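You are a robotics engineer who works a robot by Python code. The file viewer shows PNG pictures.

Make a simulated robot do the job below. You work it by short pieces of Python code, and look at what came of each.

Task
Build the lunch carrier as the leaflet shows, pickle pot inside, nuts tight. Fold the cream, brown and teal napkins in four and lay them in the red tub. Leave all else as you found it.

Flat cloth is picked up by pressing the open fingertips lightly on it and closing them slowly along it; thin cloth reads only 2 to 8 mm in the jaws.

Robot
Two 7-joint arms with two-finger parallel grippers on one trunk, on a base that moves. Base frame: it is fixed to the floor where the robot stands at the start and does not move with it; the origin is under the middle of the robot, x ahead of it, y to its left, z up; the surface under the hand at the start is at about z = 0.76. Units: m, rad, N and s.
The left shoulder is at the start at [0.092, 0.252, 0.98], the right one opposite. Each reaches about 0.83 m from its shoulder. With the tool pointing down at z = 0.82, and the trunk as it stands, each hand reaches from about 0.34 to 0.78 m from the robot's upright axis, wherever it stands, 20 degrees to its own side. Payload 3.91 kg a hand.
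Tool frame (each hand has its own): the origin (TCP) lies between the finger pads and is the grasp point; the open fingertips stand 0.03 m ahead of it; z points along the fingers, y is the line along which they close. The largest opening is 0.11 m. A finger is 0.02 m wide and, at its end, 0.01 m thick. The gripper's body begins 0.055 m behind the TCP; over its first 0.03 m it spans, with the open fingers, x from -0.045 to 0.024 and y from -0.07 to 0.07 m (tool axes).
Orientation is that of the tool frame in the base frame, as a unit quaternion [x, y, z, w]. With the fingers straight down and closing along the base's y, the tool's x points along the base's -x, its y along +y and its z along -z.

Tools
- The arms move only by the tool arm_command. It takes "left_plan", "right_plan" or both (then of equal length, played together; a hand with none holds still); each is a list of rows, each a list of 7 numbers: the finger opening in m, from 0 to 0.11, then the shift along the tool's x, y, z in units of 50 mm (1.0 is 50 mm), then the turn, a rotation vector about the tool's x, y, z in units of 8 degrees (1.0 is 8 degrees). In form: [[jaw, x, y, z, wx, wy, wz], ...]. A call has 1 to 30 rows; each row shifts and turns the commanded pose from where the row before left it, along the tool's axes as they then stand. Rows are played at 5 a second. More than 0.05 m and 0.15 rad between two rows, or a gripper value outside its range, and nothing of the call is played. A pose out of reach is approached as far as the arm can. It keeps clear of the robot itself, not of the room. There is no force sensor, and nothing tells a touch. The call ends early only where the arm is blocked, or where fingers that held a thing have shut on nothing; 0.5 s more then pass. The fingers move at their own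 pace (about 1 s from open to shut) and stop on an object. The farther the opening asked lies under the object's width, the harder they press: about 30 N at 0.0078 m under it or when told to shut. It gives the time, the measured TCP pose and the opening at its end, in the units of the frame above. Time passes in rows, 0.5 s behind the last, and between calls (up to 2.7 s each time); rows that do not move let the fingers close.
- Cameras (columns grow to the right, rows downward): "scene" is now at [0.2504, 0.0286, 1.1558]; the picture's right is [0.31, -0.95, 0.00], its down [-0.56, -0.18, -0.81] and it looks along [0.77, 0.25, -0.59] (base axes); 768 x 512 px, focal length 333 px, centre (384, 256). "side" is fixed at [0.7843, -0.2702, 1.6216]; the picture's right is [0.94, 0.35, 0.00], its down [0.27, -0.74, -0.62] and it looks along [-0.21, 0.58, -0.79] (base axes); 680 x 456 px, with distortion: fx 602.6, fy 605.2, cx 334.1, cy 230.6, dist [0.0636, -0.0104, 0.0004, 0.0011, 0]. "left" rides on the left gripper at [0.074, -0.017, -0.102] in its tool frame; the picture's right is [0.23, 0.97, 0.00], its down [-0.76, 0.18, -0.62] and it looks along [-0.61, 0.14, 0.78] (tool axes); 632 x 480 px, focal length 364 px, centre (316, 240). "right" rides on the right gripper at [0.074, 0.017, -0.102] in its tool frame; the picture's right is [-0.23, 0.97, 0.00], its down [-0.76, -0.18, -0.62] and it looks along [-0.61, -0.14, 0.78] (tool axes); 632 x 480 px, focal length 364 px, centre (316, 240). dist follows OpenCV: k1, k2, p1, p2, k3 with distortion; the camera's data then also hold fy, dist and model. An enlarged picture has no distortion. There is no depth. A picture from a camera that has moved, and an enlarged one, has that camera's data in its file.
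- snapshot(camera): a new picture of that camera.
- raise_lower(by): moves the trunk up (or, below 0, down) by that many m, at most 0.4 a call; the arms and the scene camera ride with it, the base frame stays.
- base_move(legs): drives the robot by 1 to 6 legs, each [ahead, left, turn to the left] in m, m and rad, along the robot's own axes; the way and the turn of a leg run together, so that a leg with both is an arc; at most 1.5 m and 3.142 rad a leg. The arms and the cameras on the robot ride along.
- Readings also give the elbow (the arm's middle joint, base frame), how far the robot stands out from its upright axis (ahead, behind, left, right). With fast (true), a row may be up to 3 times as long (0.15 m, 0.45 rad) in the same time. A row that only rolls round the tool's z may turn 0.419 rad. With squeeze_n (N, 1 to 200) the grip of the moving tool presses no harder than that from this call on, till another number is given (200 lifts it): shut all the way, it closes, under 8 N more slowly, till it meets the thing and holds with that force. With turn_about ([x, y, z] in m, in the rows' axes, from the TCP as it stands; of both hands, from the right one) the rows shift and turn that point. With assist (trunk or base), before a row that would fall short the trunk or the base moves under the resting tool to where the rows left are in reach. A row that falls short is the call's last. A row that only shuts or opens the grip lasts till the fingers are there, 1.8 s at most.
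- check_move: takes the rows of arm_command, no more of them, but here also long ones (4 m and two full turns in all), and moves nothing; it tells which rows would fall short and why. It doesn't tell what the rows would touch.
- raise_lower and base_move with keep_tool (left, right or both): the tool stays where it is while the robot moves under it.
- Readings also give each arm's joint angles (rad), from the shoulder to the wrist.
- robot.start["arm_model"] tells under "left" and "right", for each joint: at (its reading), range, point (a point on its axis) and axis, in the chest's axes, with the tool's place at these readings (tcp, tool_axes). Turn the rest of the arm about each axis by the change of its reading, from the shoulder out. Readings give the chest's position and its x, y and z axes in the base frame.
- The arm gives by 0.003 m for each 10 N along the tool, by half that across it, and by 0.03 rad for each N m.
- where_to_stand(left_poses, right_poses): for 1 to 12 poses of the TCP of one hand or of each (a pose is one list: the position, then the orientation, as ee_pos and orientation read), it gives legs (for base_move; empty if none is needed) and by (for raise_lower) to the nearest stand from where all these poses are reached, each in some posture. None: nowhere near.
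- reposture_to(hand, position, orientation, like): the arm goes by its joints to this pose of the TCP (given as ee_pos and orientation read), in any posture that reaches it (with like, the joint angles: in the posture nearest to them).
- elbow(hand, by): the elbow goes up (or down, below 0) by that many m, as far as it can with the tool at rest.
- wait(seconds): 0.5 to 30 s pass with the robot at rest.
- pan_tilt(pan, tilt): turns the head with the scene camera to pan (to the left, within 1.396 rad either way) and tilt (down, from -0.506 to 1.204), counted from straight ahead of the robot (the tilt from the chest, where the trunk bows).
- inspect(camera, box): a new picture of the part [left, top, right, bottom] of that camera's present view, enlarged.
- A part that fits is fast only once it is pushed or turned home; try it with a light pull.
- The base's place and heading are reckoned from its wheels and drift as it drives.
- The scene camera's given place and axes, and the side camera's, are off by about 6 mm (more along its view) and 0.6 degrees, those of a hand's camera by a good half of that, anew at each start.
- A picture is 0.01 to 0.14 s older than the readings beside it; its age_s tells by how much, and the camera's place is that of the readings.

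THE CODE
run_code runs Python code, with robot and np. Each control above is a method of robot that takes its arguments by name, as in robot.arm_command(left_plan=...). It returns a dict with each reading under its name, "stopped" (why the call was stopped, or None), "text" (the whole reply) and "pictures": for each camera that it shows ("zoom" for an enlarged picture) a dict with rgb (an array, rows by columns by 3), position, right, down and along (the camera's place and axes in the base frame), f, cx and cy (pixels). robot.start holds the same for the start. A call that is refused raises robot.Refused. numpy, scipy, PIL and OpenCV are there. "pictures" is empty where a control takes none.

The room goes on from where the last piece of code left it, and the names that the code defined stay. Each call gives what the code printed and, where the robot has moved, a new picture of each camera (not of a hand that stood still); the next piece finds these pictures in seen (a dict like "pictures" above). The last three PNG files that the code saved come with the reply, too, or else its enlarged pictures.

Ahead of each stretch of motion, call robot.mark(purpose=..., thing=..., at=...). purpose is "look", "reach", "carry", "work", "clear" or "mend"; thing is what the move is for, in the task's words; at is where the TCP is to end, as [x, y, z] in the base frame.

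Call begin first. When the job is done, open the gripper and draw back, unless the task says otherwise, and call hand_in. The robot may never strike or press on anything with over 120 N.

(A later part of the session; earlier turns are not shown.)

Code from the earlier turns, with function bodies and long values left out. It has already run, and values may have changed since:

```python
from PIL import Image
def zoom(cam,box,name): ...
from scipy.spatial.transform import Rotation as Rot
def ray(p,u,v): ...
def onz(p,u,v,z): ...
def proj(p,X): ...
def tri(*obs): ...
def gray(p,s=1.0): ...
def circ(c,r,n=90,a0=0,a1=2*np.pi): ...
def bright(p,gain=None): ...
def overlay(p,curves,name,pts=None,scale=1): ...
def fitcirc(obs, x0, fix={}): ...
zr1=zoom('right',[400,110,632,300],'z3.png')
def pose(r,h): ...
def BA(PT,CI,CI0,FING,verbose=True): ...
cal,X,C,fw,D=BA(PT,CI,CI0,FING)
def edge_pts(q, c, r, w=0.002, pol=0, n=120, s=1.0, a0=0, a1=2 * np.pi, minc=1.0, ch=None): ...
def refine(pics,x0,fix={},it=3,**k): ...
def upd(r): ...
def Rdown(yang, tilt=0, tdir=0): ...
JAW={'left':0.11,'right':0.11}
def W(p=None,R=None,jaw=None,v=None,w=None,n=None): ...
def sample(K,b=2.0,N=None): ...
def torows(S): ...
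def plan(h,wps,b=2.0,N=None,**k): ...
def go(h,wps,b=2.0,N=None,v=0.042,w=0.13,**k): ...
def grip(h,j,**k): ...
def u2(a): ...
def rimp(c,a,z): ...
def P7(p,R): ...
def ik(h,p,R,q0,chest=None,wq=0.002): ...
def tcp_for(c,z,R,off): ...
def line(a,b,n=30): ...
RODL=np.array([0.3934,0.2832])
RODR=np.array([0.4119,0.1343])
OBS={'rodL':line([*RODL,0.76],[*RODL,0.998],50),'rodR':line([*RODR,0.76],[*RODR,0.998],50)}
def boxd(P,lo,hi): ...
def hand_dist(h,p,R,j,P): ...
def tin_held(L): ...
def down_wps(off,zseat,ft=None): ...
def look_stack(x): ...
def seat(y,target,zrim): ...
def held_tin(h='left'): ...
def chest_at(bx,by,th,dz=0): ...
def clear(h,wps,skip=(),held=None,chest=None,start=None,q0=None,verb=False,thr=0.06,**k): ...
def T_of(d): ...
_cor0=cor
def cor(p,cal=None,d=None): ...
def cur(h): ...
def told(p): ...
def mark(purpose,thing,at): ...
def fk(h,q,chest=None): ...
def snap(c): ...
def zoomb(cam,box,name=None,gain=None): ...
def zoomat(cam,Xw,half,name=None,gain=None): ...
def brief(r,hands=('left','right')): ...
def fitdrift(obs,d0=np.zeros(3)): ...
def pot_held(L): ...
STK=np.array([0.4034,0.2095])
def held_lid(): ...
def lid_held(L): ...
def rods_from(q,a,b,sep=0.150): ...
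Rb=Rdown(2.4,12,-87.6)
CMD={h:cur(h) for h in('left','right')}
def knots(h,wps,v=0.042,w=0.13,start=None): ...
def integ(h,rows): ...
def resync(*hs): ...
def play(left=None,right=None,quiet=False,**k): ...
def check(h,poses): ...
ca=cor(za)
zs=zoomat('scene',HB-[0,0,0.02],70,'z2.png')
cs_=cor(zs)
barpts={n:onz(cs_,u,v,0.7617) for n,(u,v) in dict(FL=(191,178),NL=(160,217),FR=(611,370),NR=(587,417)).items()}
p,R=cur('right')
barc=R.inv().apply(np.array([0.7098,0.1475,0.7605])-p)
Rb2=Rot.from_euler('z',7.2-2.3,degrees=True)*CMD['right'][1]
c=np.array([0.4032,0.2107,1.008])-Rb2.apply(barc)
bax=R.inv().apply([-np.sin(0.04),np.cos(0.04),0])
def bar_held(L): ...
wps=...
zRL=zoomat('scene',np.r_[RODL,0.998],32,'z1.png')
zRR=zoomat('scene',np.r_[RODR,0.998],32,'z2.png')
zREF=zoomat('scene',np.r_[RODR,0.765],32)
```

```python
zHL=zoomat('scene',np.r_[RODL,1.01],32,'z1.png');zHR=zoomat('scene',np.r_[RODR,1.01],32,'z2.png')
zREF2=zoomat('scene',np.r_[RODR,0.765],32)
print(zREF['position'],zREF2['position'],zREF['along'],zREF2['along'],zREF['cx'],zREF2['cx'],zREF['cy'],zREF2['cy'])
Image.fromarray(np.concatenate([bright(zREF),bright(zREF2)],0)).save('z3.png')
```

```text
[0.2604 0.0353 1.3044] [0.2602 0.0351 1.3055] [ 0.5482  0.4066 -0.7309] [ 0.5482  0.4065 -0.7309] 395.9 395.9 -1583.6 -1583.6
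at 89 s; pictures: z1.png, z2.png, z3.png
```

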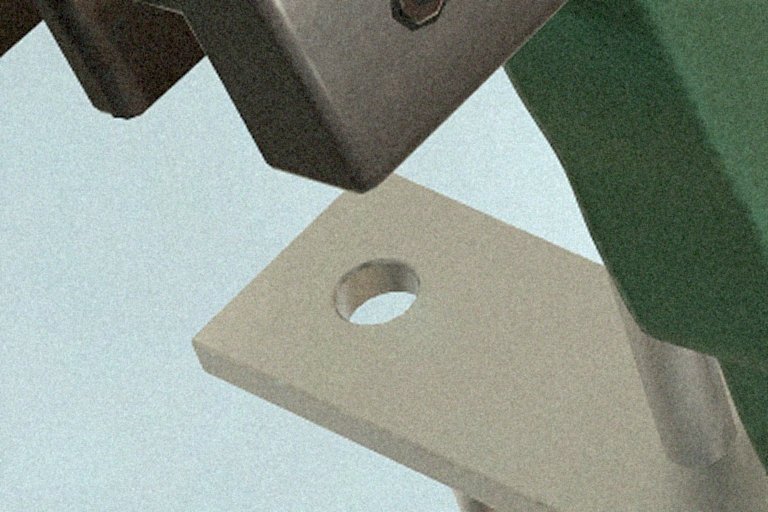

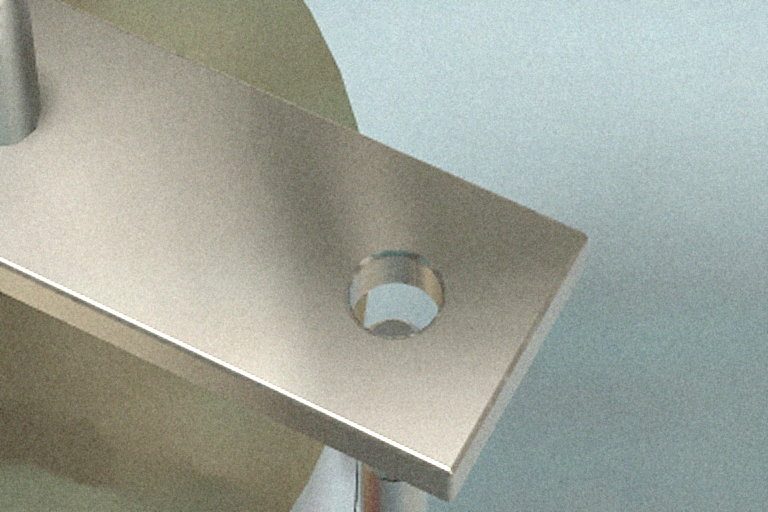

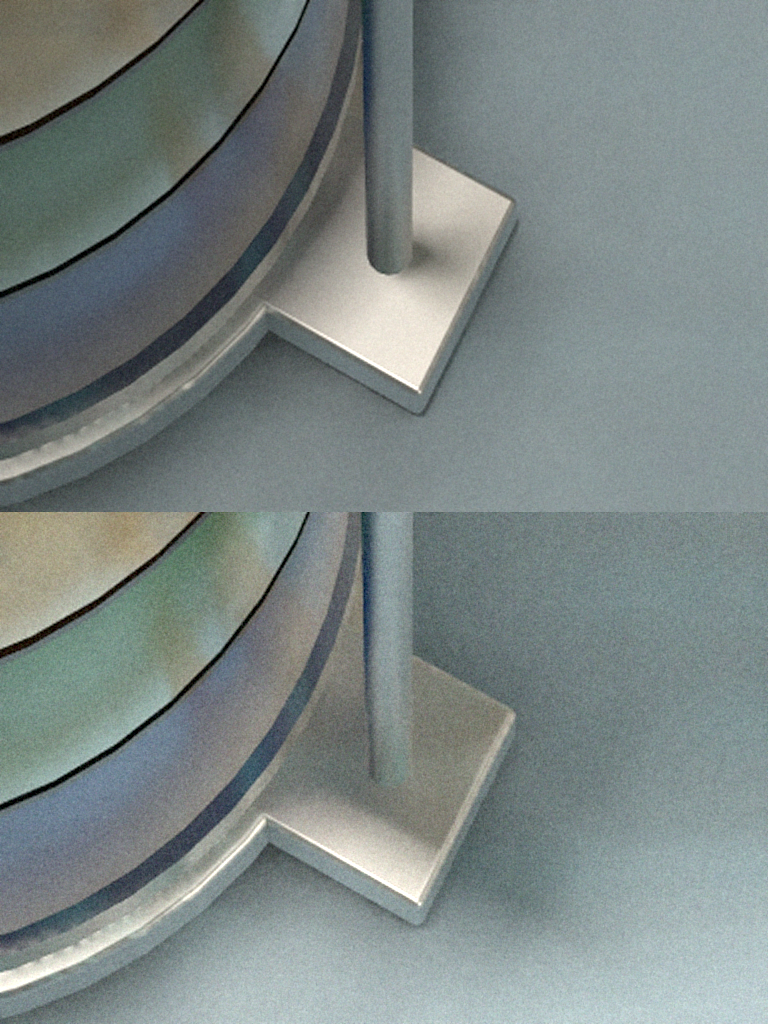

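```python
def two(qa,a,qb,b,sep=0.150):
    from scipy.optimize import brentq
    z=brentq(lambda z:np.linalg.norm(onz(qa,*a,z)-onz(qb,*b,z))-sep,0.9,1.08)
    return onz(qa,*a,z),onz(qb,*b,z)
for same in(0,1):
    cHL,cHR=cor(zHL),cor(zHR)
    if same: cHL['position']=cHR['position']=cor(zRL)['position']
    TL,TR=two(cor(zRL),(397,259),cor(zRR),(393.5,264.5));HL,HR=two(cHL,(377,291),cHR,(397,294.5))
    print('rods',TL,TR,'\nholes',HL,HR,'\ndiff mm',(TL-HL)*1000,(TR-HR)*1000)
print('hole dia',np.linalg.norm(onz(cHR,349,294,HR[2])-onz(cHR,445,294,HR[2])),'rod dia',np.linalg.norm(onz(cor(zRR),361,275,0.996)-onz(cor(zRR),428,275,0.996)))
print('rod seen through hole',proj(cor(zHR),TR),proj(cHR,TR))
# hand camera: lid circle against the bar
zr=zoomb('right',[170,0,470,228],'z1.png');q=cor(zr)
o=refine([q],[0.4035,0.211,0.9522,0.0622],{3:0.0622},w=0.003);print(o)
overlay(q,[circ(o[0][:3],0.0622)],'z1.png')
p,R=cur('right');print('bar centre by hand',p+R.apply(barc))
```

```text
rods [0.3935 0.2823 0.9979] [0.4114 0.1333 0.9979] 
holes [0.3896 0.28   1.0104] [0.4094 0.1313 1.0104] 
diff mm [  3.8994   2.2249 -12.4076] [  2.0875   1.9953 -12.4076]
rods [0.3935 0.2823 0.9979] [0.4114 0.1333 0.9979] 
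holes [0.3898 0.2802 1.0093] [0.4096 0.1315 1.0093] 
diff mm [  3.6966   2.0276 -11.3075] [  1.8848   1.7979 -11.3075]
hole dia 0.008132269411148405 rod dia 0.005867422191385095
rod seen through hole [[392.9396 339.9409]] [[393.3639 336.2945]]
(array([0.405 , 0.2137, 0.9548, 0.0622]), 0.57, [29])
bar centre by hand [0.4013 0.2093 1.0084]
at 89 s; pictures: z1.png
```

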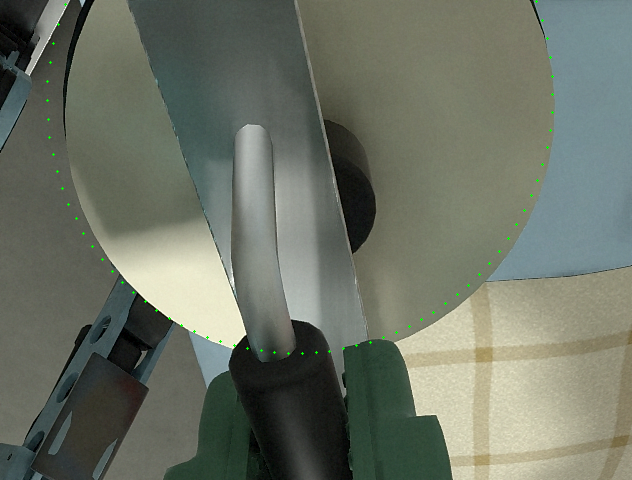

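```python
def nudge(h,d,yaw=0,v=0.006,b=1,jaw=None,**k):
    p,R=CMD[h]
    return go(h,[W(p+np.array(d),Rot.from_euler('z',yaw)*R,jaw,v=v)],b=b,**k)
r=nudge('right',[0.003,0.0021,-0.005],-0.012,v=0.004)
zHL=zoomat('scene',np.r_[RODL,1.005],32,'z1.png');zHR=zoomat('scene',np.r_[RODR,1.005],32,'z2.png')
for z_,T_ in((zHL,TL),(zHR,TR)): print(proj(cor(z_),T_+[0,0,0.0074]),proj(cor(z_),T_))
```

```text
t=89.6 stopped=None
 right p=[0.4051 0.2128 1.0587] yang=7.0 z=[ 0.025 -0.204 -0.979] w=0.0151
   q=[2.381, 0.024, -1.649, 1.494, -1.131, 1.717, 0.464] elbow=[0.5439, -0.0149, 1.247]
   meas-cmd mm [-0.9 -1.9  0.3] rot [0.002 0.    0.007]
[[393.1552 257.9881]] [[411.6838 304.9646]]
[[392.3899 265.3309]] [[392.9702 309.215 ]]
at 90 s; pictures: scene, right, side, z1.png, z2.png
```

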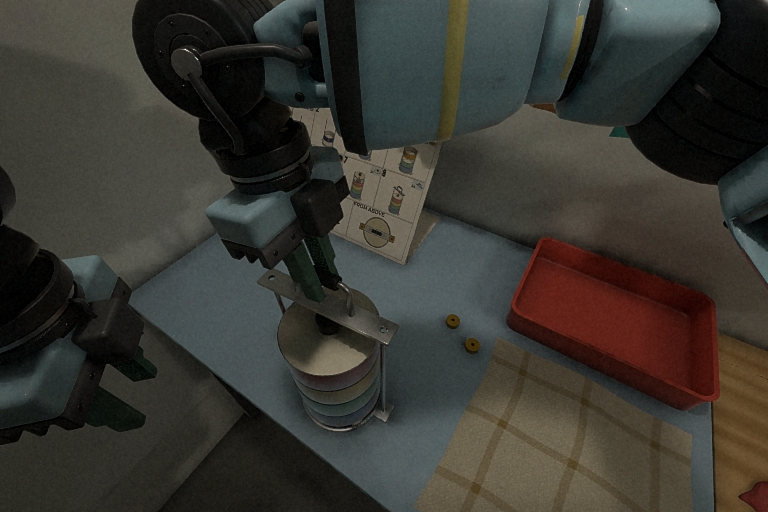

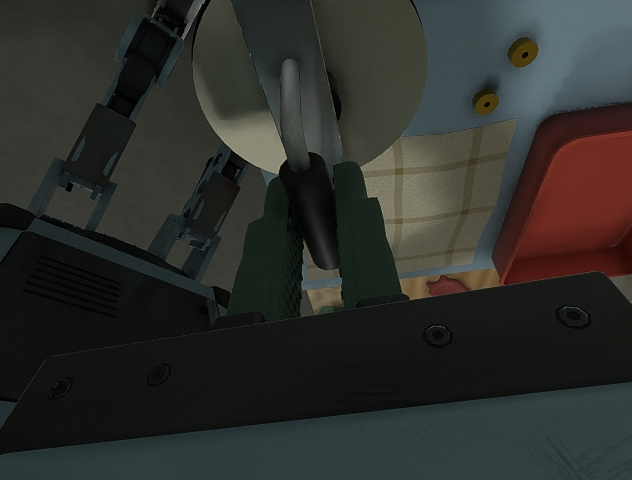

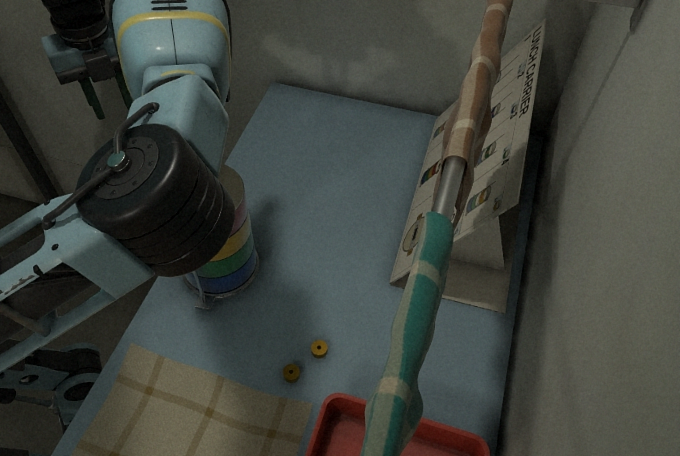

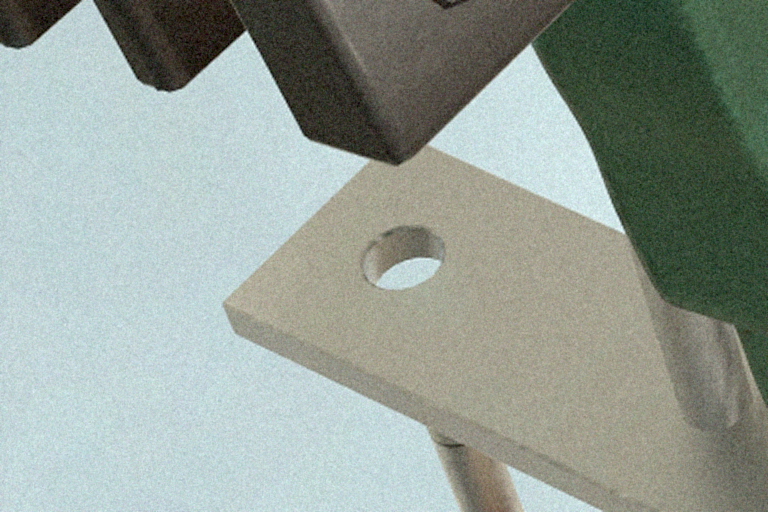

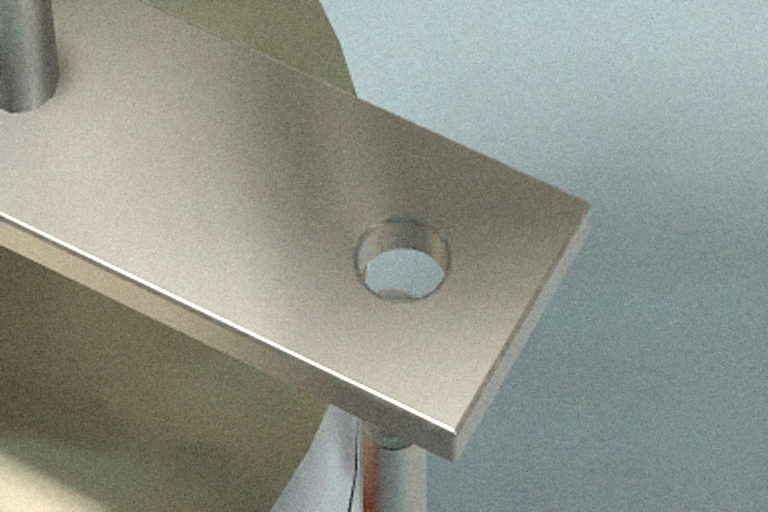

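```python
HL,HR=two(cor(zHL),(403.5,257.5),cor(zHR),(402.5,260));print((TL-HL)*1000,(TR-HR)*1000)
d=((TL-HL)+(TR-HR))/2;d[2]=0
p,R=CMD['right']
r=go('right',[W(p+d*0.8+[0,0,-0.001],v=0.002),W(p+d*0.8+[0,0,-0.011],v=0.004)],b=1)
zHL=zoomat('scene',np.r_[RODL,0.995],32,'z1.png');zHR=zoomat('scene',np.r_[RODR,0.995],32,'z2.png')
```

```text
[-0.9202  0.2221 -6.7141] [-1.2638  0.1803 -6.7141]
t=90.7 stopped=None
 right p=[0.4044 0.2134 1.0471] yang=7.0 z=[ 0.025 -0.204 -0.979] w=0.0151
   q=[2.365, 0.023, -1.662, 1.503, -1.145, 1.7, 0.471] elbow=[0.545, -0.0131, 1.241]
   meas-cmd mm [-0.8 -1.4 -0.3] rot [0.002 0.    0.007]
at 91 s; pictures: scene, right, side, z1.png, z2.png
```

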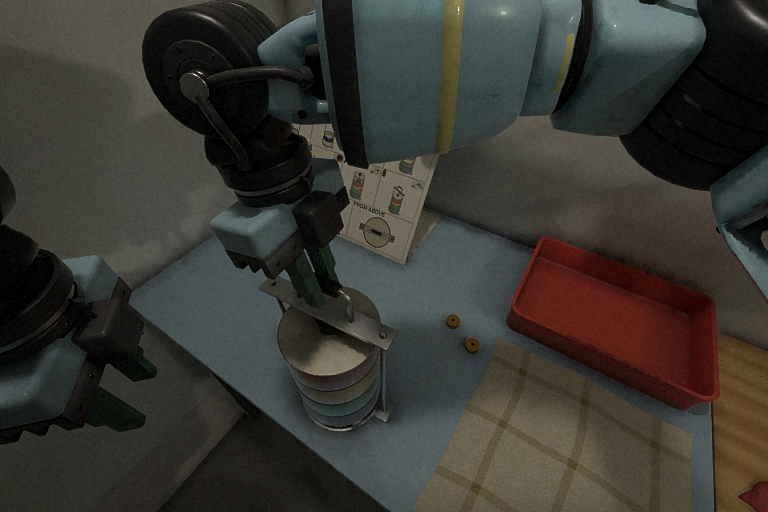

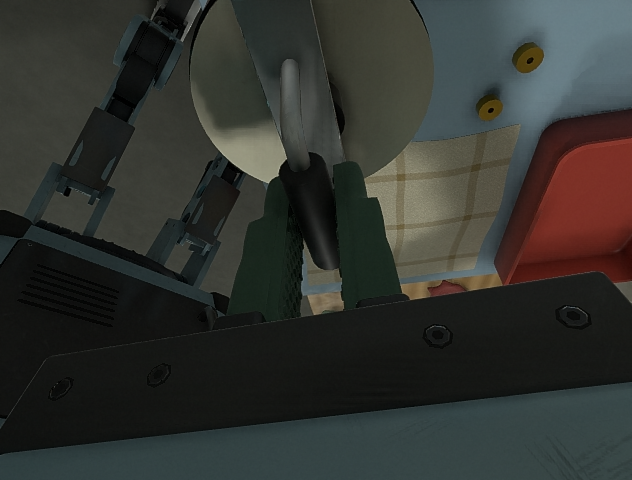

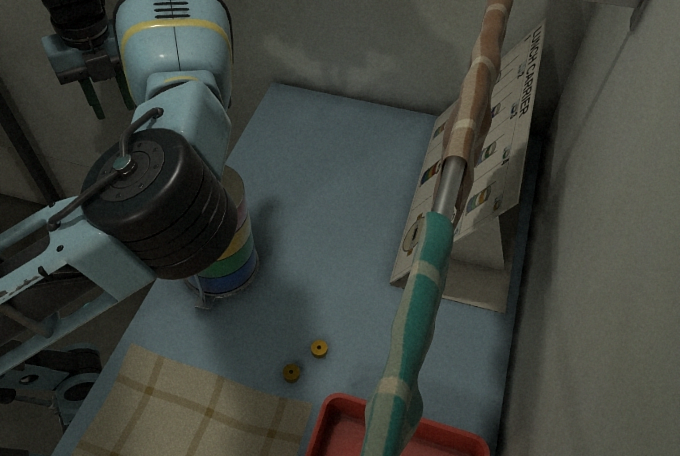

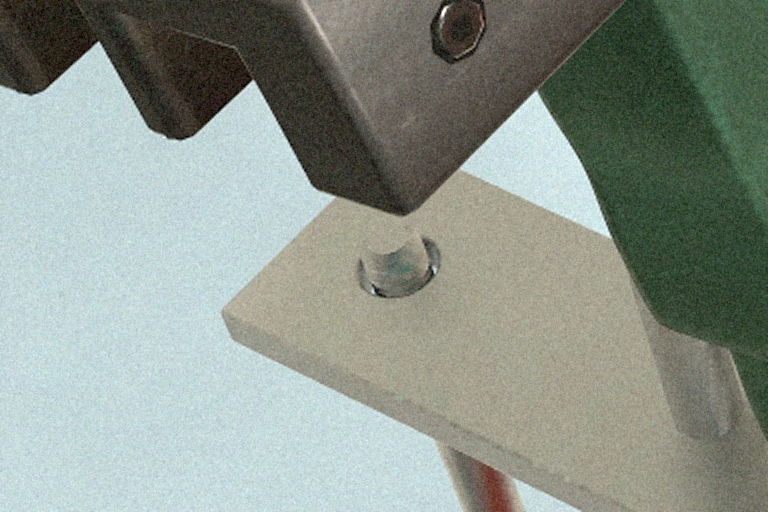

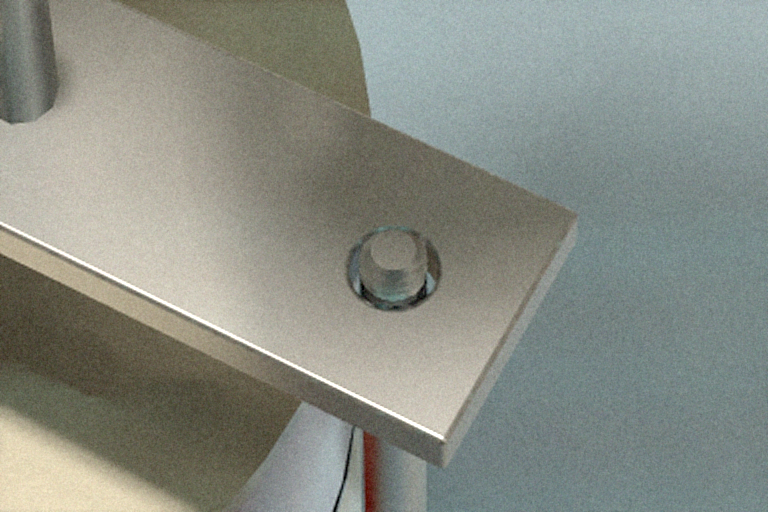

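```python
r=nudge('right',[0,0,-0.0135],v=0.005)
zHL=zoomat('scene',np.r_[RODL,0.985],32,'z1.png');zHR=zoomat('scene',np.r_[RODR,0.985],32,'z2.png')
zB_=zoomat('scene',np.r_[STK,0.99],100,'z3.png')
```

```text
t=91.7 stopped=None
 right p=[0.4044 0.2133 1.0351] yang=7.1 z=[ 0.025 -0.204 -0.979] w=0.0151
   q=[2.346, 0.023, -1.674, 1.515, -1.162, 1.682, 0.476] elbow=[0.5461, -0.012, 1.2349]
   meas-cmd mm [-0.8 -1.5  1.2] rot [0.002 0.    0.008]
at 92 s; pictures: scene, right, side, z1.png, z2.png, z3.png
```

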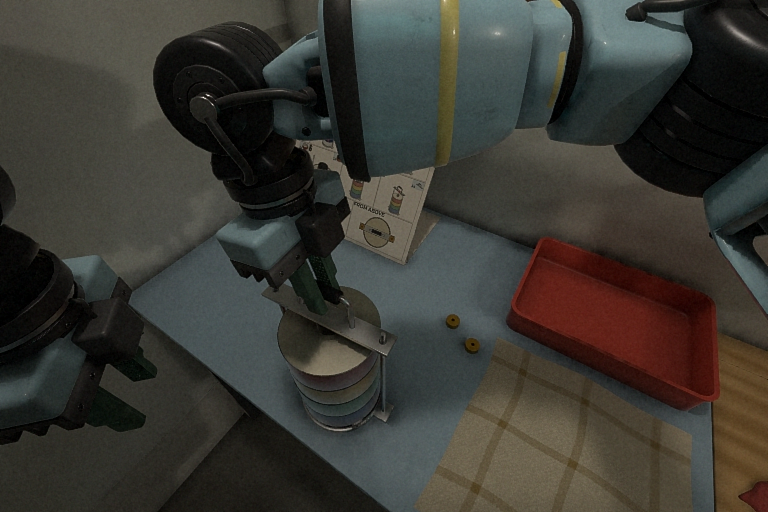

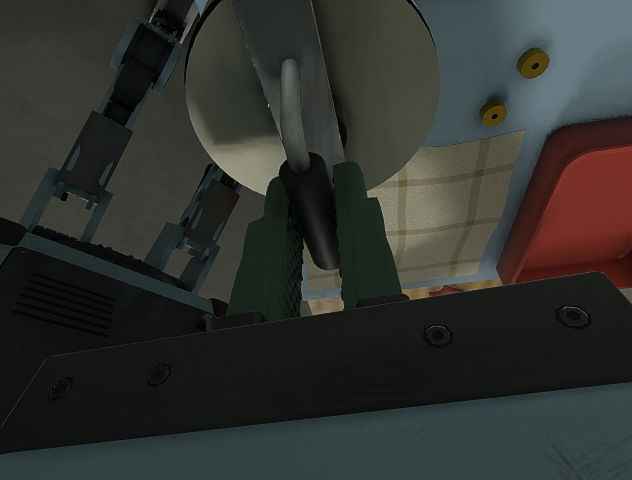

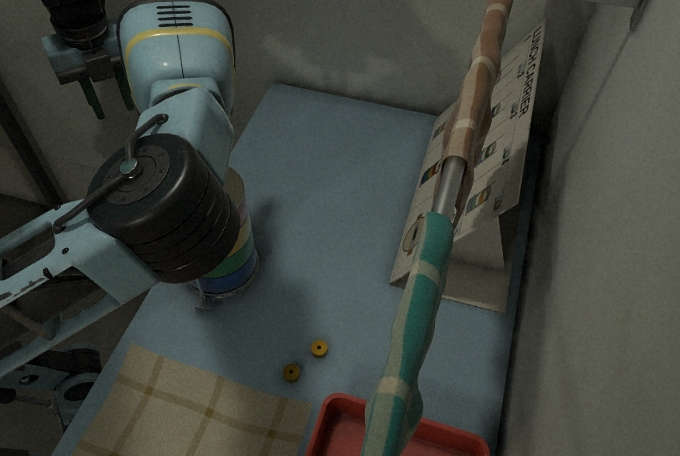

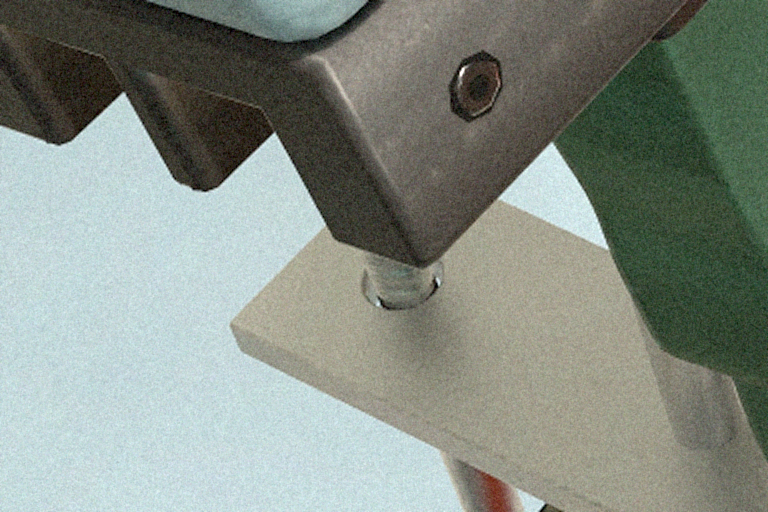

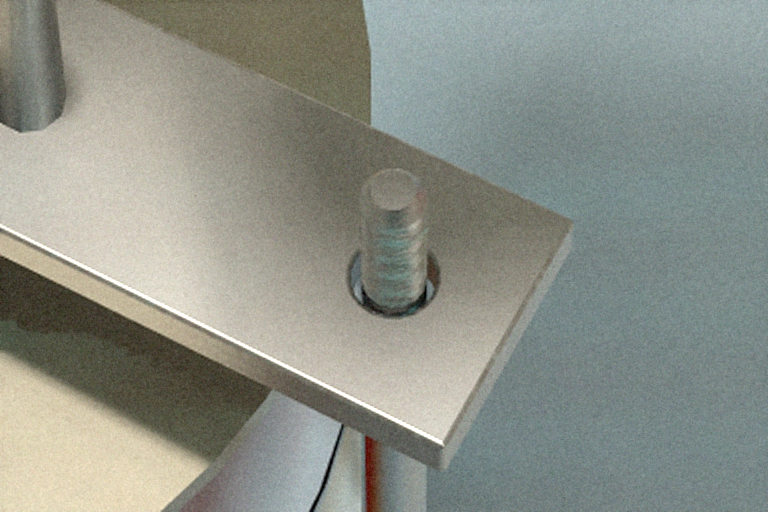

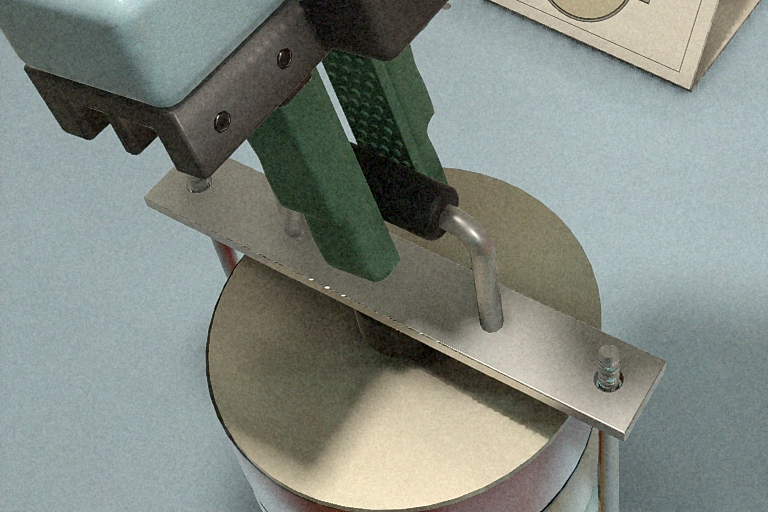

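```python
cB=cor(zB_)
HL,HR=two(cor(zHL),(403,277),cor(zHR),(394,280));print(HL,HR)
pb=onz(cB,491,323,HR[2]);print('post',pb,np.linalg.norm(pb-HR),'post dia',np.linalg.norm(onz(cB,479,320,HR[2])-onz(cB,503,320,HR[2])))
q=_cor0(zr1);p0,R0=pose(robot.start,'right')
for uv in[(187,72),(215,64),(240,61),(265,68),(325,143),(376,144),(450,222),(606,372)]:
    o,d=ray(q,*uv);o=R0.T@(o-p0);d=R0.T@d
    print(uv,[np.round((o+d*(xx-o[0])/d[0]-[0,0.0553,0])*1000,1).tolist() for xx in(0.01,0.005)])
zn=zoomb('right',[460,25,580,145],'z1.png')
zn2=zoomat('scene',(X['n1']+X['n2'])/2,36,'z2.png')
```

```text
[0.3935 0.2824 0.982 ] [0.4114 0.1334 0.982 ]
post [0.4068 0.1726 0.982 ] 0.039415623163531595 post dia 0.007073097493190609
(187, 72) [[10.0, 0.0, 29.8], [5.0, 2.9, 39.6]]
(215, 64) [[10.0, 4.2, 30.4], [5.0, 7.5, 40.2]]
(240, 61) [[10.0, 7.6, 29.7], [5.0, 11.0, 39.4]]
(265, 68) [[10.0, 9.8, 25.9], [5.0, 13.4, 35.4]]
(325, 143) [[10.0, 8.9, 3.4], [5.0, 12.5, 11.2]]
(376, 144) [[10.0, 13.9, 0.9], [5.0, 17.8, 8.5]]
(450, 222) [[10.0, 13.6, -16.6], [5.0, 17.5, -10.4]]
(606, 372) [[10.0, 14.2, -40.9], [5.0, 18.2, -36.5]]
at 92 s; pictures: z1.png, z2.png
```

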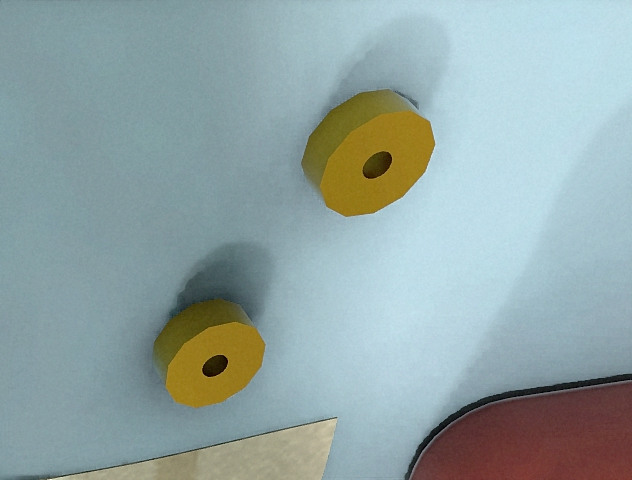

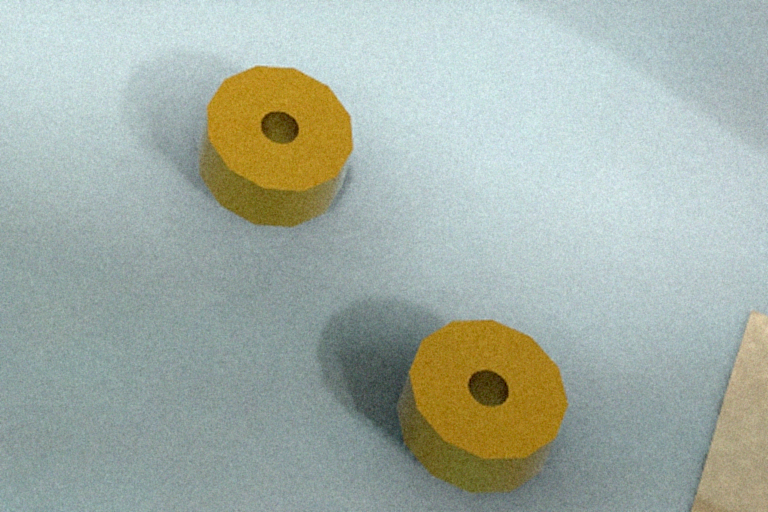

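```python
cn=cor(zn2)
V1=[(258,66),(293,69),(327,86),(349,113),(353,147),(339,175),(305,190),(269,188),(234,171),(211,143),(208,109),(227,81)]
V2=[(452,322),(492,320),(529,337),(556,367),(567,404),(556,437),(527,457),(488,459),(448,445),(419,413),(409,376),(423,341)]
NUT={}
for nm,V in(('n1',V1),('n2',V2)):
    P=np.array([onz(cn,u,v,0.769) for u,v in V]);c=P.mean(0);d=P-c
    ang=np.degrees(np.angle(np.mean(np.exp(12j*np.arctan2(d[:,1],d[:,0])))))/12
    NUT[nm]=(c,ang);print(nm,c,'R',np.linalg.norm(d,axis=1).mean(),'vertex angle',ang)
from scipy.optimize import brentq
for top,bot in(((305,190),(298,224)),((488,459),(484,492))):
    T_=onz(cn,*top,0.769);print('height',0.769-min(np.linspace(0.75,0.765,151),key=lambda z:np.linalg.norm(onz(cn,*bot,z)[:2]-T_[:2])))
f2=np.r_[u2(6.9),0];l2=np.r_[u2(96.9),0];Cw=np.array([0.4025,0.2078,0])
print('ear R',[( (X[k]-Cw)@f2,(X[k]-Cw)@l2,X[k][2]) for k in('earRF','earRN','earLN')])
OBS['rodL']=line([0.3935,0.2824,0.76],[0.3935,0.2824,0.998],50);OBS['rodR']=line([0.4114,0.1334,0.76],[0.4114,0.1334,0.998],50)
OBS['table']=np.array([[x,y,0.756] for x in np.arange(0.305,0.6,0.01) for y in np.arange(0.28,0.6,0.01)])
for tilt in(30,40,50):
    Re=Rdown(6.9,tilt,-83.1)
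    corner=Cw+l2*0.081+[0,0,0.758]
    g=corner-Re.apply([0.01,0,0.03]);print(tilt,g)
    clear('left',[W([0.33,0.40,0.92],Rdown(20,tilt*0.7,-75),0.05),W(g-Re.apply([0,0,0.05]),Re),W(g)])
```

```text
n1 [0.6191 0.1192 0.769 ] R 0.012868385377121982 vertex angle -12.871237910263124
n2 [0.5933 0.0677 0.769 ] R 0.012958685575544684 vertex angle -6.6899024777293805
height 0.01100000000000001
height 0.010199999999999987
ear R [(np.float64(0.0143745954527318), np.float64(-0.08608836901443932), np.float64(0.7639593413774434)), (np.float64(-0.011654029268405365), np.float64(-0.08630766366249762), np.float64(0.7631860690793099)), (np.float64(-0.010593620773889667), np.float64(0.08991092166266867), np.float64(0.759662190634491))]
30 [0.392  0.2945 0.789 ]
11 rows {'rodL': (0.0, 'body', 11), 'stack': (0.015, 'body', 11), 'table': (0.003, 'f', 11)} q end [ 1.8   0.61 -1.79  1.58  1.91 -1.06 -1.36] ik err 0.000
40 [0.3914 0.2998 0.7874]
12 rows {'rodL': (0.017, 'body', 12), 'stack': (0.022, 'f', 11), 'table': (0.003, 'f', 12)} q end [ 1.73  0.62 -1.72  1.47  2.09 -1.1  -1.56] ik err 0.000
50 [0.3908 0.3046 0.7849]
12 rows {'rodL': (0.025, 'f', 12), 'stack': (0.025, 'f', 12), 'table': (0.003, 'f', 12)} q end [ 1.65  0.62 -1.66  1.34  2.27 -1.18 -1.74] ik err 0.000
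at 92 s; pictures: none, as the robot has not moved
```

```python
OBS['handle']=np.concatenate([line([0.4068,0.1726,0.98],[0.4068,0.1726,1.03],10),line([0.398,0.243,0.98],[0.398,0.243,1.03],10),line([0.4068,0.1726,1.034],[0.398,0.243,1.034],10)])
p,R=CMD['right'];Rn=Rdown(98.3)
g=np.r_[NUT['n2'][0][:2],0.756-0.004+0.003+0.03]
wps=[W(p+[0,0.004,0.045],v=0.025),W([0.5,0.14,1.07],Rdown(42,6,-50)),W([0.58,0.08,0.94],Rdown(78,1,-30)),W(g+[0,0,0.033],Rn,0.042)]
JAW['right']=0.04
clear('right',wps+[W(g)],skip=('table',))
mark("clear","handle bar",p+[0,0,0.045])
grip('right',0.04,quiet=True)
mark("reach","first nut",g)
r=go('right',wps)
za=zoomat('right',NUT['n2'][0]-[0,0,0.004],60,'z1.png')
zB_=zoomat('scene',np.r_[STK,0.99],100,'z3.png')
```

```text
17 rows {'rodR': (0.054, 'f', 6), 'hang': (0.038, 'arm', 13), 'tub': (0.016, 'body', 17), 'stack': (0.052, 'f', 0), 'handle': (0.011, 'f', 4)} q end [ 1.87  0.71 -1.84  1.81 -1.8   1.24 -1.42] ik err 0.000
t=96.5 stopped=None
 right p=[0.5933 0.0669 0.8186] yang=98.5 z=[ 0.002  0.004 -1.   ] w=0.0430
   q=[1.895, 0.737, -1.778, 1.862, -1.766, 1.311, -1.426] elbow=[0.651, -0.218, 1.0929]
   meas-cmd mm [ 0.1 -0.7  0.6] rot [ 0.004 -0.002  0.004]
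at 97 s; pictures: scene, right, side, z1.png, z3.png
```

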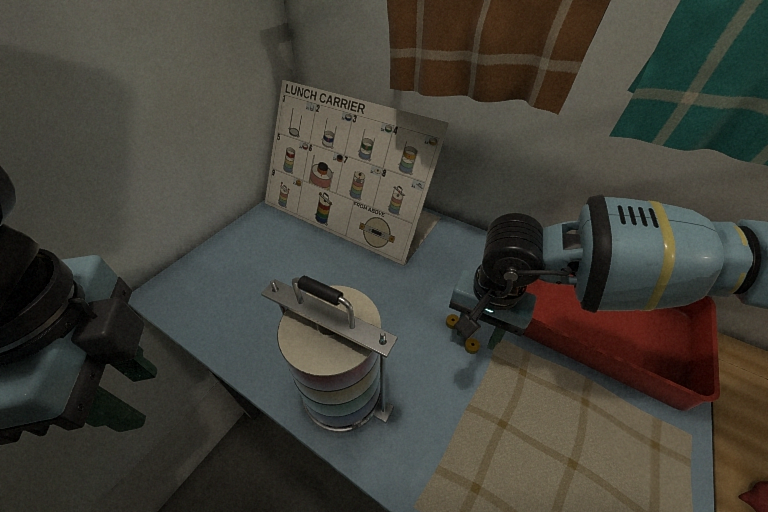

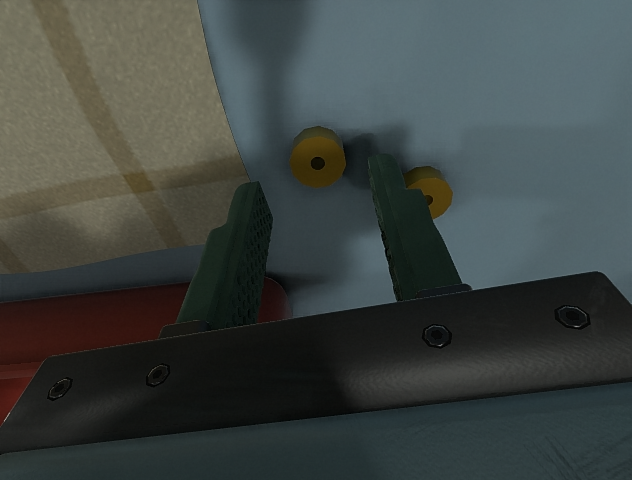

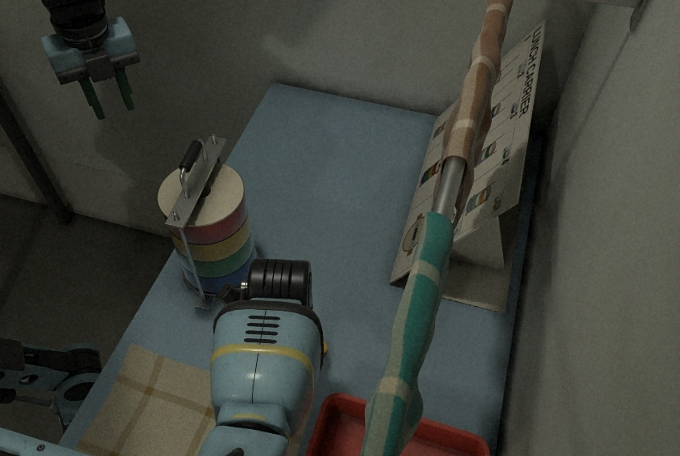

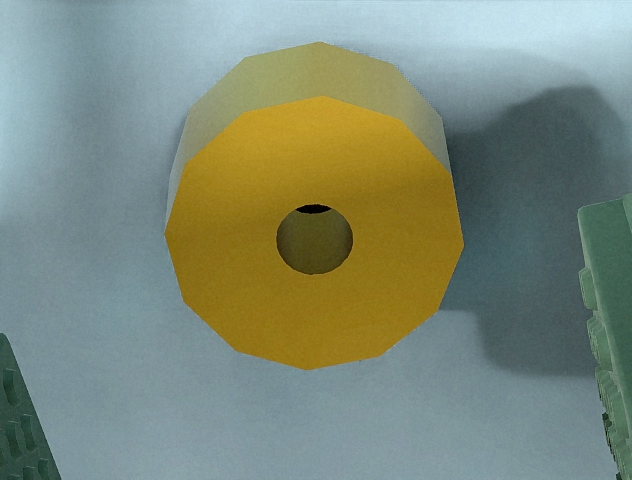

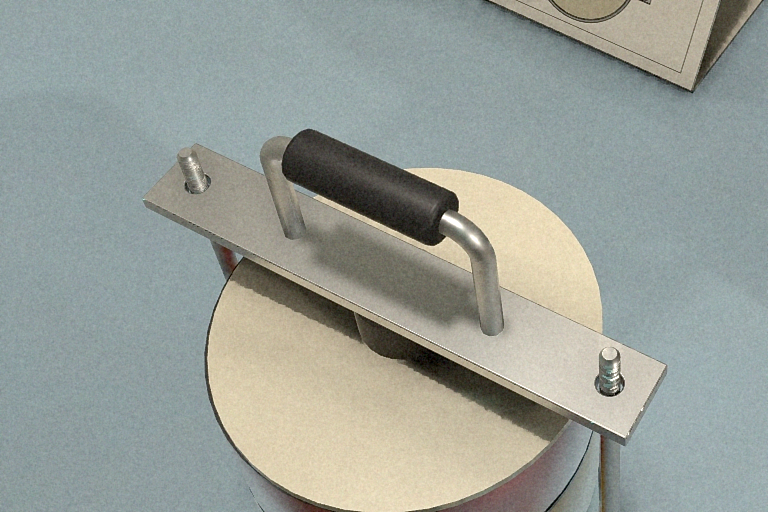

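```python
def nutfit(q,V,Rn_=None,z=None):
    def f(z):
        P=np.array([onz(q,u,v,z) for u,v in V]);c=P.mean(0);d=P-c
        return c,np.linalg.norm(d,axis=1).mean(),np.degrees(np.angle(np.mean(np.exp(12j*np.arctan2(d[:,1],d[:,0])))))/12
    if z is None: z=brentq(lambda z:f(z)[1]-Rn_,q['position'][2]-0.3,q['position'][2]-0.08)
    return f(z)
Va=[(322,96),(396,118),(448,174),(464,243),(439,311),(381,356),(307,370),(235,349),(183,301),(165,234),(184,166),(243,113)]
ca=cor(za)
for R_ in(0.0129,0.013): print(nutfit(ca,Va,R_))
cN2,_,ang=nutfit(ca,Va,0.01295)
print('height',cN2[2]-min(np.linspace(0.74,0.765,251),key=lambda z:np.linalg.norm(onz(ca,321,41,z)[:2]-onz(ca,322,96,cN2[2])[:2])))
p,R=cur('right')
d=np.r_[cN2[:2],cN2[2]-0.012+0.002+0.03]-p;print(d)
r=nudge('right',d,0,v=0.015,b=1.5,jaw=0.038)
za2=zoomat('right',cN2,80,'z1.png')
```

```text
(array([0.5912, 0.0676, 0.7685]), np.float64(0.012899999999999988), np.float64(-7.141945626359345))
(array([0.5918, 0.0675, 0.7673]), np.float64(0.013000000000000003), np.float64(-7.14194562635932))
height 0.011805938421020845
[-0.0018  0.0006 -0.0307]
t=97.9 stopped=None
 right p=[0.5915 0.0677 0.7879] yang=98.5 z=[ 0.002  0.002 -1.   ] w=0.0370
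   q=[1.862, 0.712, -1.824, 1.822, -1.805, 1.25, -1.422] elbow=[0.649, -0.2109, 1.081]
   meas-cmd mm [ 0.1 -0.6  0.6] rot [ 0.002 -0.002  0.004]
at 98 s; pictures: scene, right, side, z1.png
```

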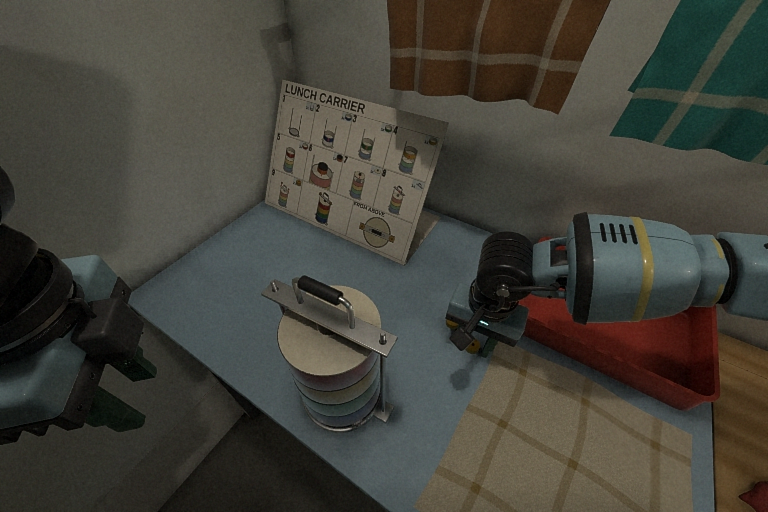

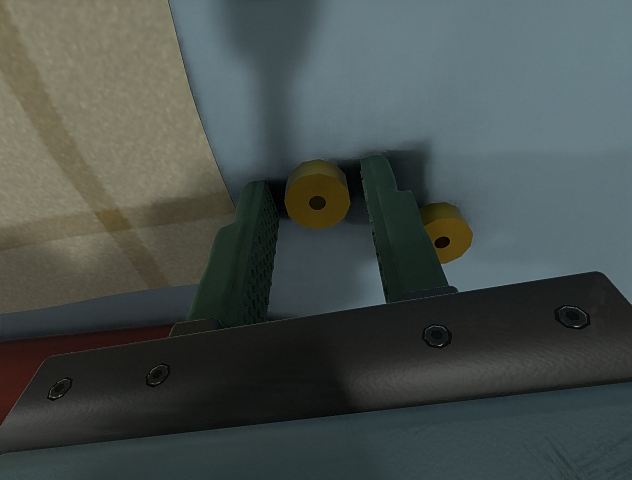

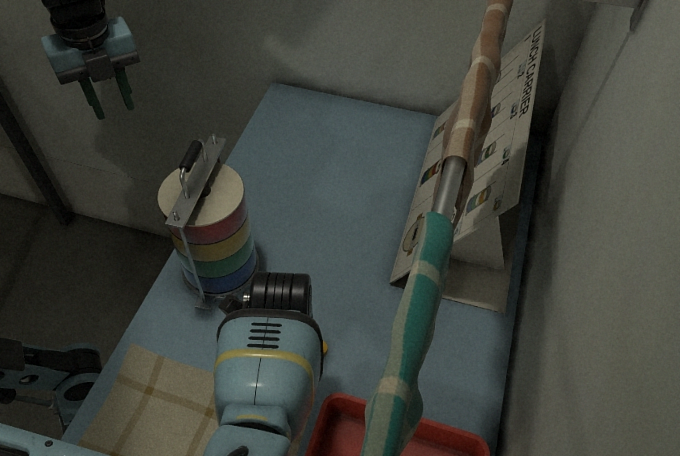

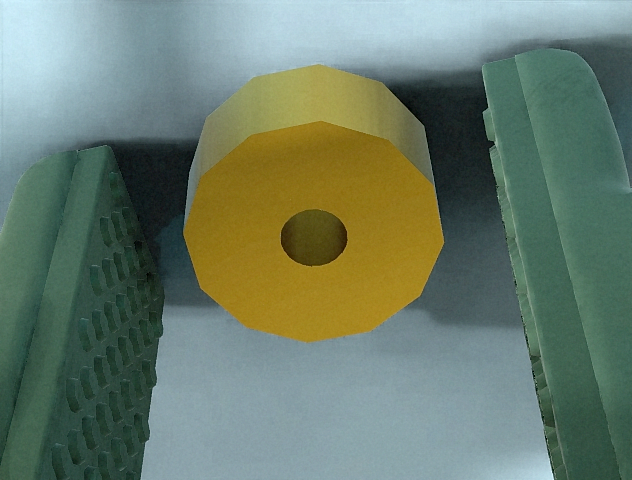

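```python
Vb=[(321,121),(386,139),(432,184),(444,241),(422,294),(371,330),(309,342),(247,325),(200,287),(183,231),(200,176),(252,134)]
cb=cor(za2);p,R=cur('right')
for R_ in(0.0129,0.013,0.0131):
    c_=nutfit(cb,Vb,R_)[0];print(R_,c_,R.inv().apply(c_-p)*1000,nutfit(ca,Va,R_)[0])
c_,e=tri((ca,314.5,239),(cb,314,237.5));print(c_,e,R.inv().apply(c_-p)*1000)
```

```text
0.0129 [0.5909 0.0675 0.7683] [ 0.709  -0.0798 19.6   ] [0.5912 0.0676 0.7685]
0.013 [0.5915 0.0675 0.7674] [ 0.1228 -0.2086 20.529 ] [0.5918 0.0675 0.7673]
0.0131 [0.5921 0.0674 0.7664] [-0.4633 -0.3375 21.4581] [0.5924 0.0675 0.7662]
[0.5925 0.0675 0.7659] [0.0001, 0.0001] [-0.9147 -0.37   22.021 ]
at 98 s; pictures: none, as the robot has not moved
```

```python
r=grip('right',0.012,squeeze_n=40)
Re=Rdown(6.9,40,-83.1)
corner=Cw+l2*0.081+[0,0,0.758]
ge=corner-Re.apply([0.01,0,0.03])
resync('left')
wps=[W([0.30,0.38,0.95],Rdown(28,20,-68),0.046),W([0.36,0.365,0.865],Rdown(12,36,-80)),W(ge-Re.apply([0,0,0.035]),Re,0.046,v=0.025)]
clear('left',wps+[W(ge)],verb=True)
check('left',[(k['p'],k['R']) for k in wps]+[(ge,Re)])
```

```text
t=98.7 stopped=None
 right p=[0.5915 0.0679 0.7878] yang=98.5 z=[ 0.002  0.002 -1.   ] w=0.0241
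   q=[1.861, 0.712, -1.824, 1.822, -1.805, 1.25, -1.422] elbow=[0.649, -0.2109, 1.081]
   meas-cmd mm [ 0.1 -0.4  0.5] rot [ 0.002 -0.002  0.004]
0 [0.23  0.281 1.03 ] [ 2.5   0.94 -1.74  2.41  1.9  -1.51 -0.  ] [-0.02  0.46  1.23] 0.0
1 [0.237 0.291 1.022] [ 2.47  0.97 -1.75  2.38  1.87 -1.49 -0.09] [-0.02  0.47  1.22] 0.0
2 [0.251 0.311 1.006] [ 2.4   1.01 -1.77  2.31  1.83 -1.43 -0.27] [-0.03  0.47  1.2 ] 0.0
3 [0.268 0.335 0.986] [ 2.33  1.03 -1.78  2.2   1.83 -1.37 -0.49] [-0.04  0.47  1.19] 0.0
4 [0.285 0.358 0.967] [ 2.25  1.04 -1.78  2.08  1.86 -1.31 -0.72] [-0.04  0.47  1.17] 0.0
5 [0.302 0.373 0.946] [ 2.17  1.01 -1.77  1.95  1.91 -1.27 -0.92] [-0.03  0.48  1.16] 0.0
6 [0.32  0.375 0.921] [ 2.08  0.96 -1.76  1.85  1.97 -1.23 -1.1 ] [-0.01  0.48  1.14] 0.0
7 [0.339 0.37  0.895] [ 1.99  0.9  -1.74  1.73  2.03 -1.21 -1.26] [0.01 0.48 1.12] 0.0
8 [0.355 0.364 0.871] [ 1.92  0.83 -1.72  1.62  2.09 -1.21 -1.41] [0.03 0.47 1.1 ] 0.0
9 [0.367 0.354 0.852] [ 1.86  0.77 -1.71  1.56  2.12 -1.2  -1.49] [0.05 0.47 1.09] 0.0
10 [0.377 0.34  0.836] [ 1.83  0.73 -1.71  1.52  2.12 -1.18 -1.53] [0.06 0.46 1.08] 0.0
11 [0.385 0.325 0.818] [ 1.79  0.68 -1.71  1.49  2.12 -1.16 -1.56] [0.08 0.46 1.06] 0.0
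12 [0.39  0.309 0.799] [ 1.75  0.64 -1.72  1.47  2.11 -1.12 -1.57] [0.09 0.45 1.05] 0.0
13 [0.391 0.3   0.787] [ 1.73  0.63 -1.72  1.47  2.1  -1.1  -1.56] [0.09 0.45 1.04] 0.0
13 rows {'rodL': (0.017, 'body', 13), 'stack': (0.022, 'f', 13), 'table': (0.002, 'f', 13)} q end [ 1.73  0.63 -1.72  1.47  2.1  -1.1  -1.56] ik err 0.000
every row is in reach
at 99 s; pictures: scene, right, side
```

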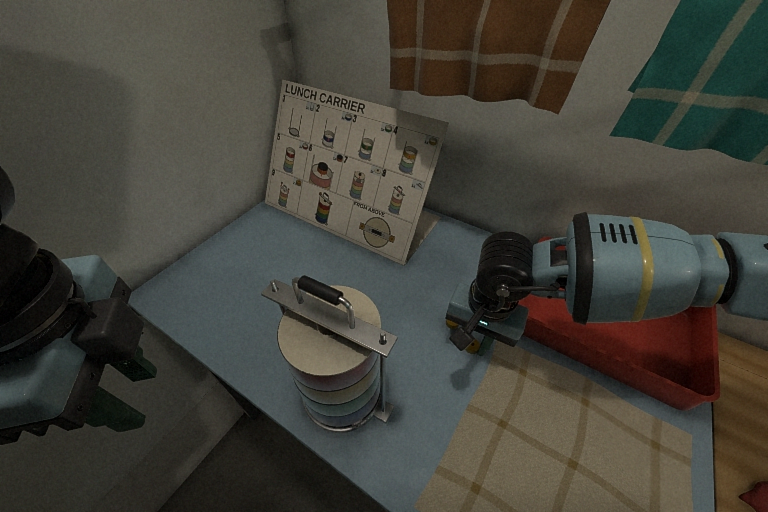

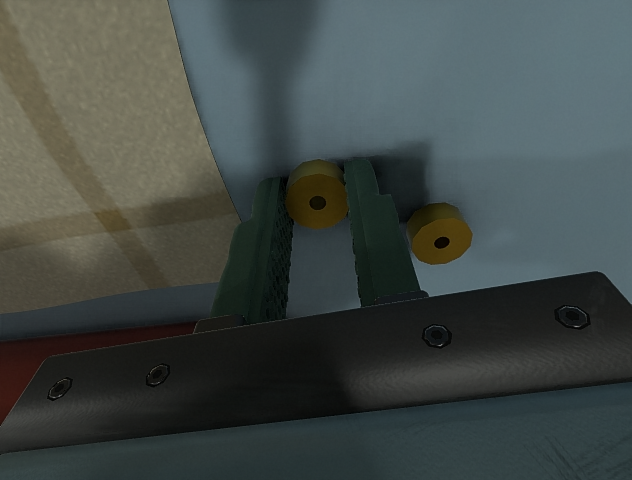

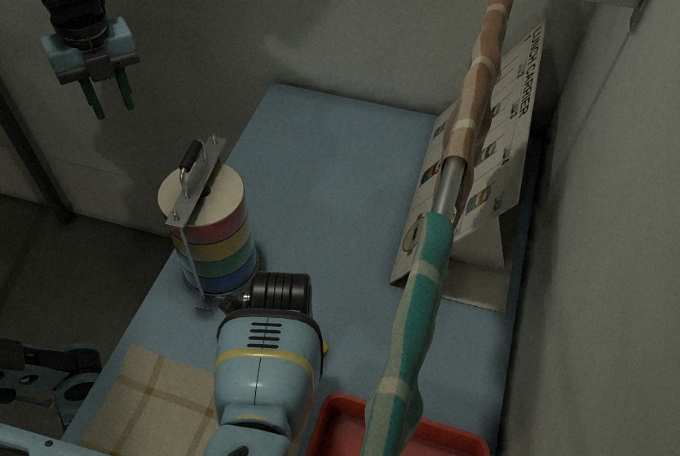

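```python
mark("reach","frame of the lunch carrier, to steady it",ge)
r=go('left',wps)
ear=np.array([Cw+l2*b+f2*a+[0,0,z] for a,b,z in[(-.013,.088,.764),(.013,.088,.764),(-.013,.088,.756),(.013,.088,.756),(0,.075,.764)]])
zl=zoomat('left',ear[0],110,'z1.png');print(proj(cor(zl),ear))
```

```text
t=101.5 stopped=None
 left p=[0.3891 0.3223 0.8141] yang=6.7 z=[ 0.075 -0.635 -0.769] w=0.0469
   q=[1.787, 0.661, -1.719, 1.47, 2.135, -1.157, -1.581] elbow=[0.075, 0.456, 1.0609]
   meas-cmd mm [ 0.4  0.2 -0.1] rot [ 0.004 -0.001 -0.004]
[[316.9311 240.0762]
 [480.7762 276.7219]
 [325.0246 193.5994]
 [486.9729 230.8714]
 [384.9028 296.5958]]
at 101 s; pictures: scene, left, side, z1.png
```

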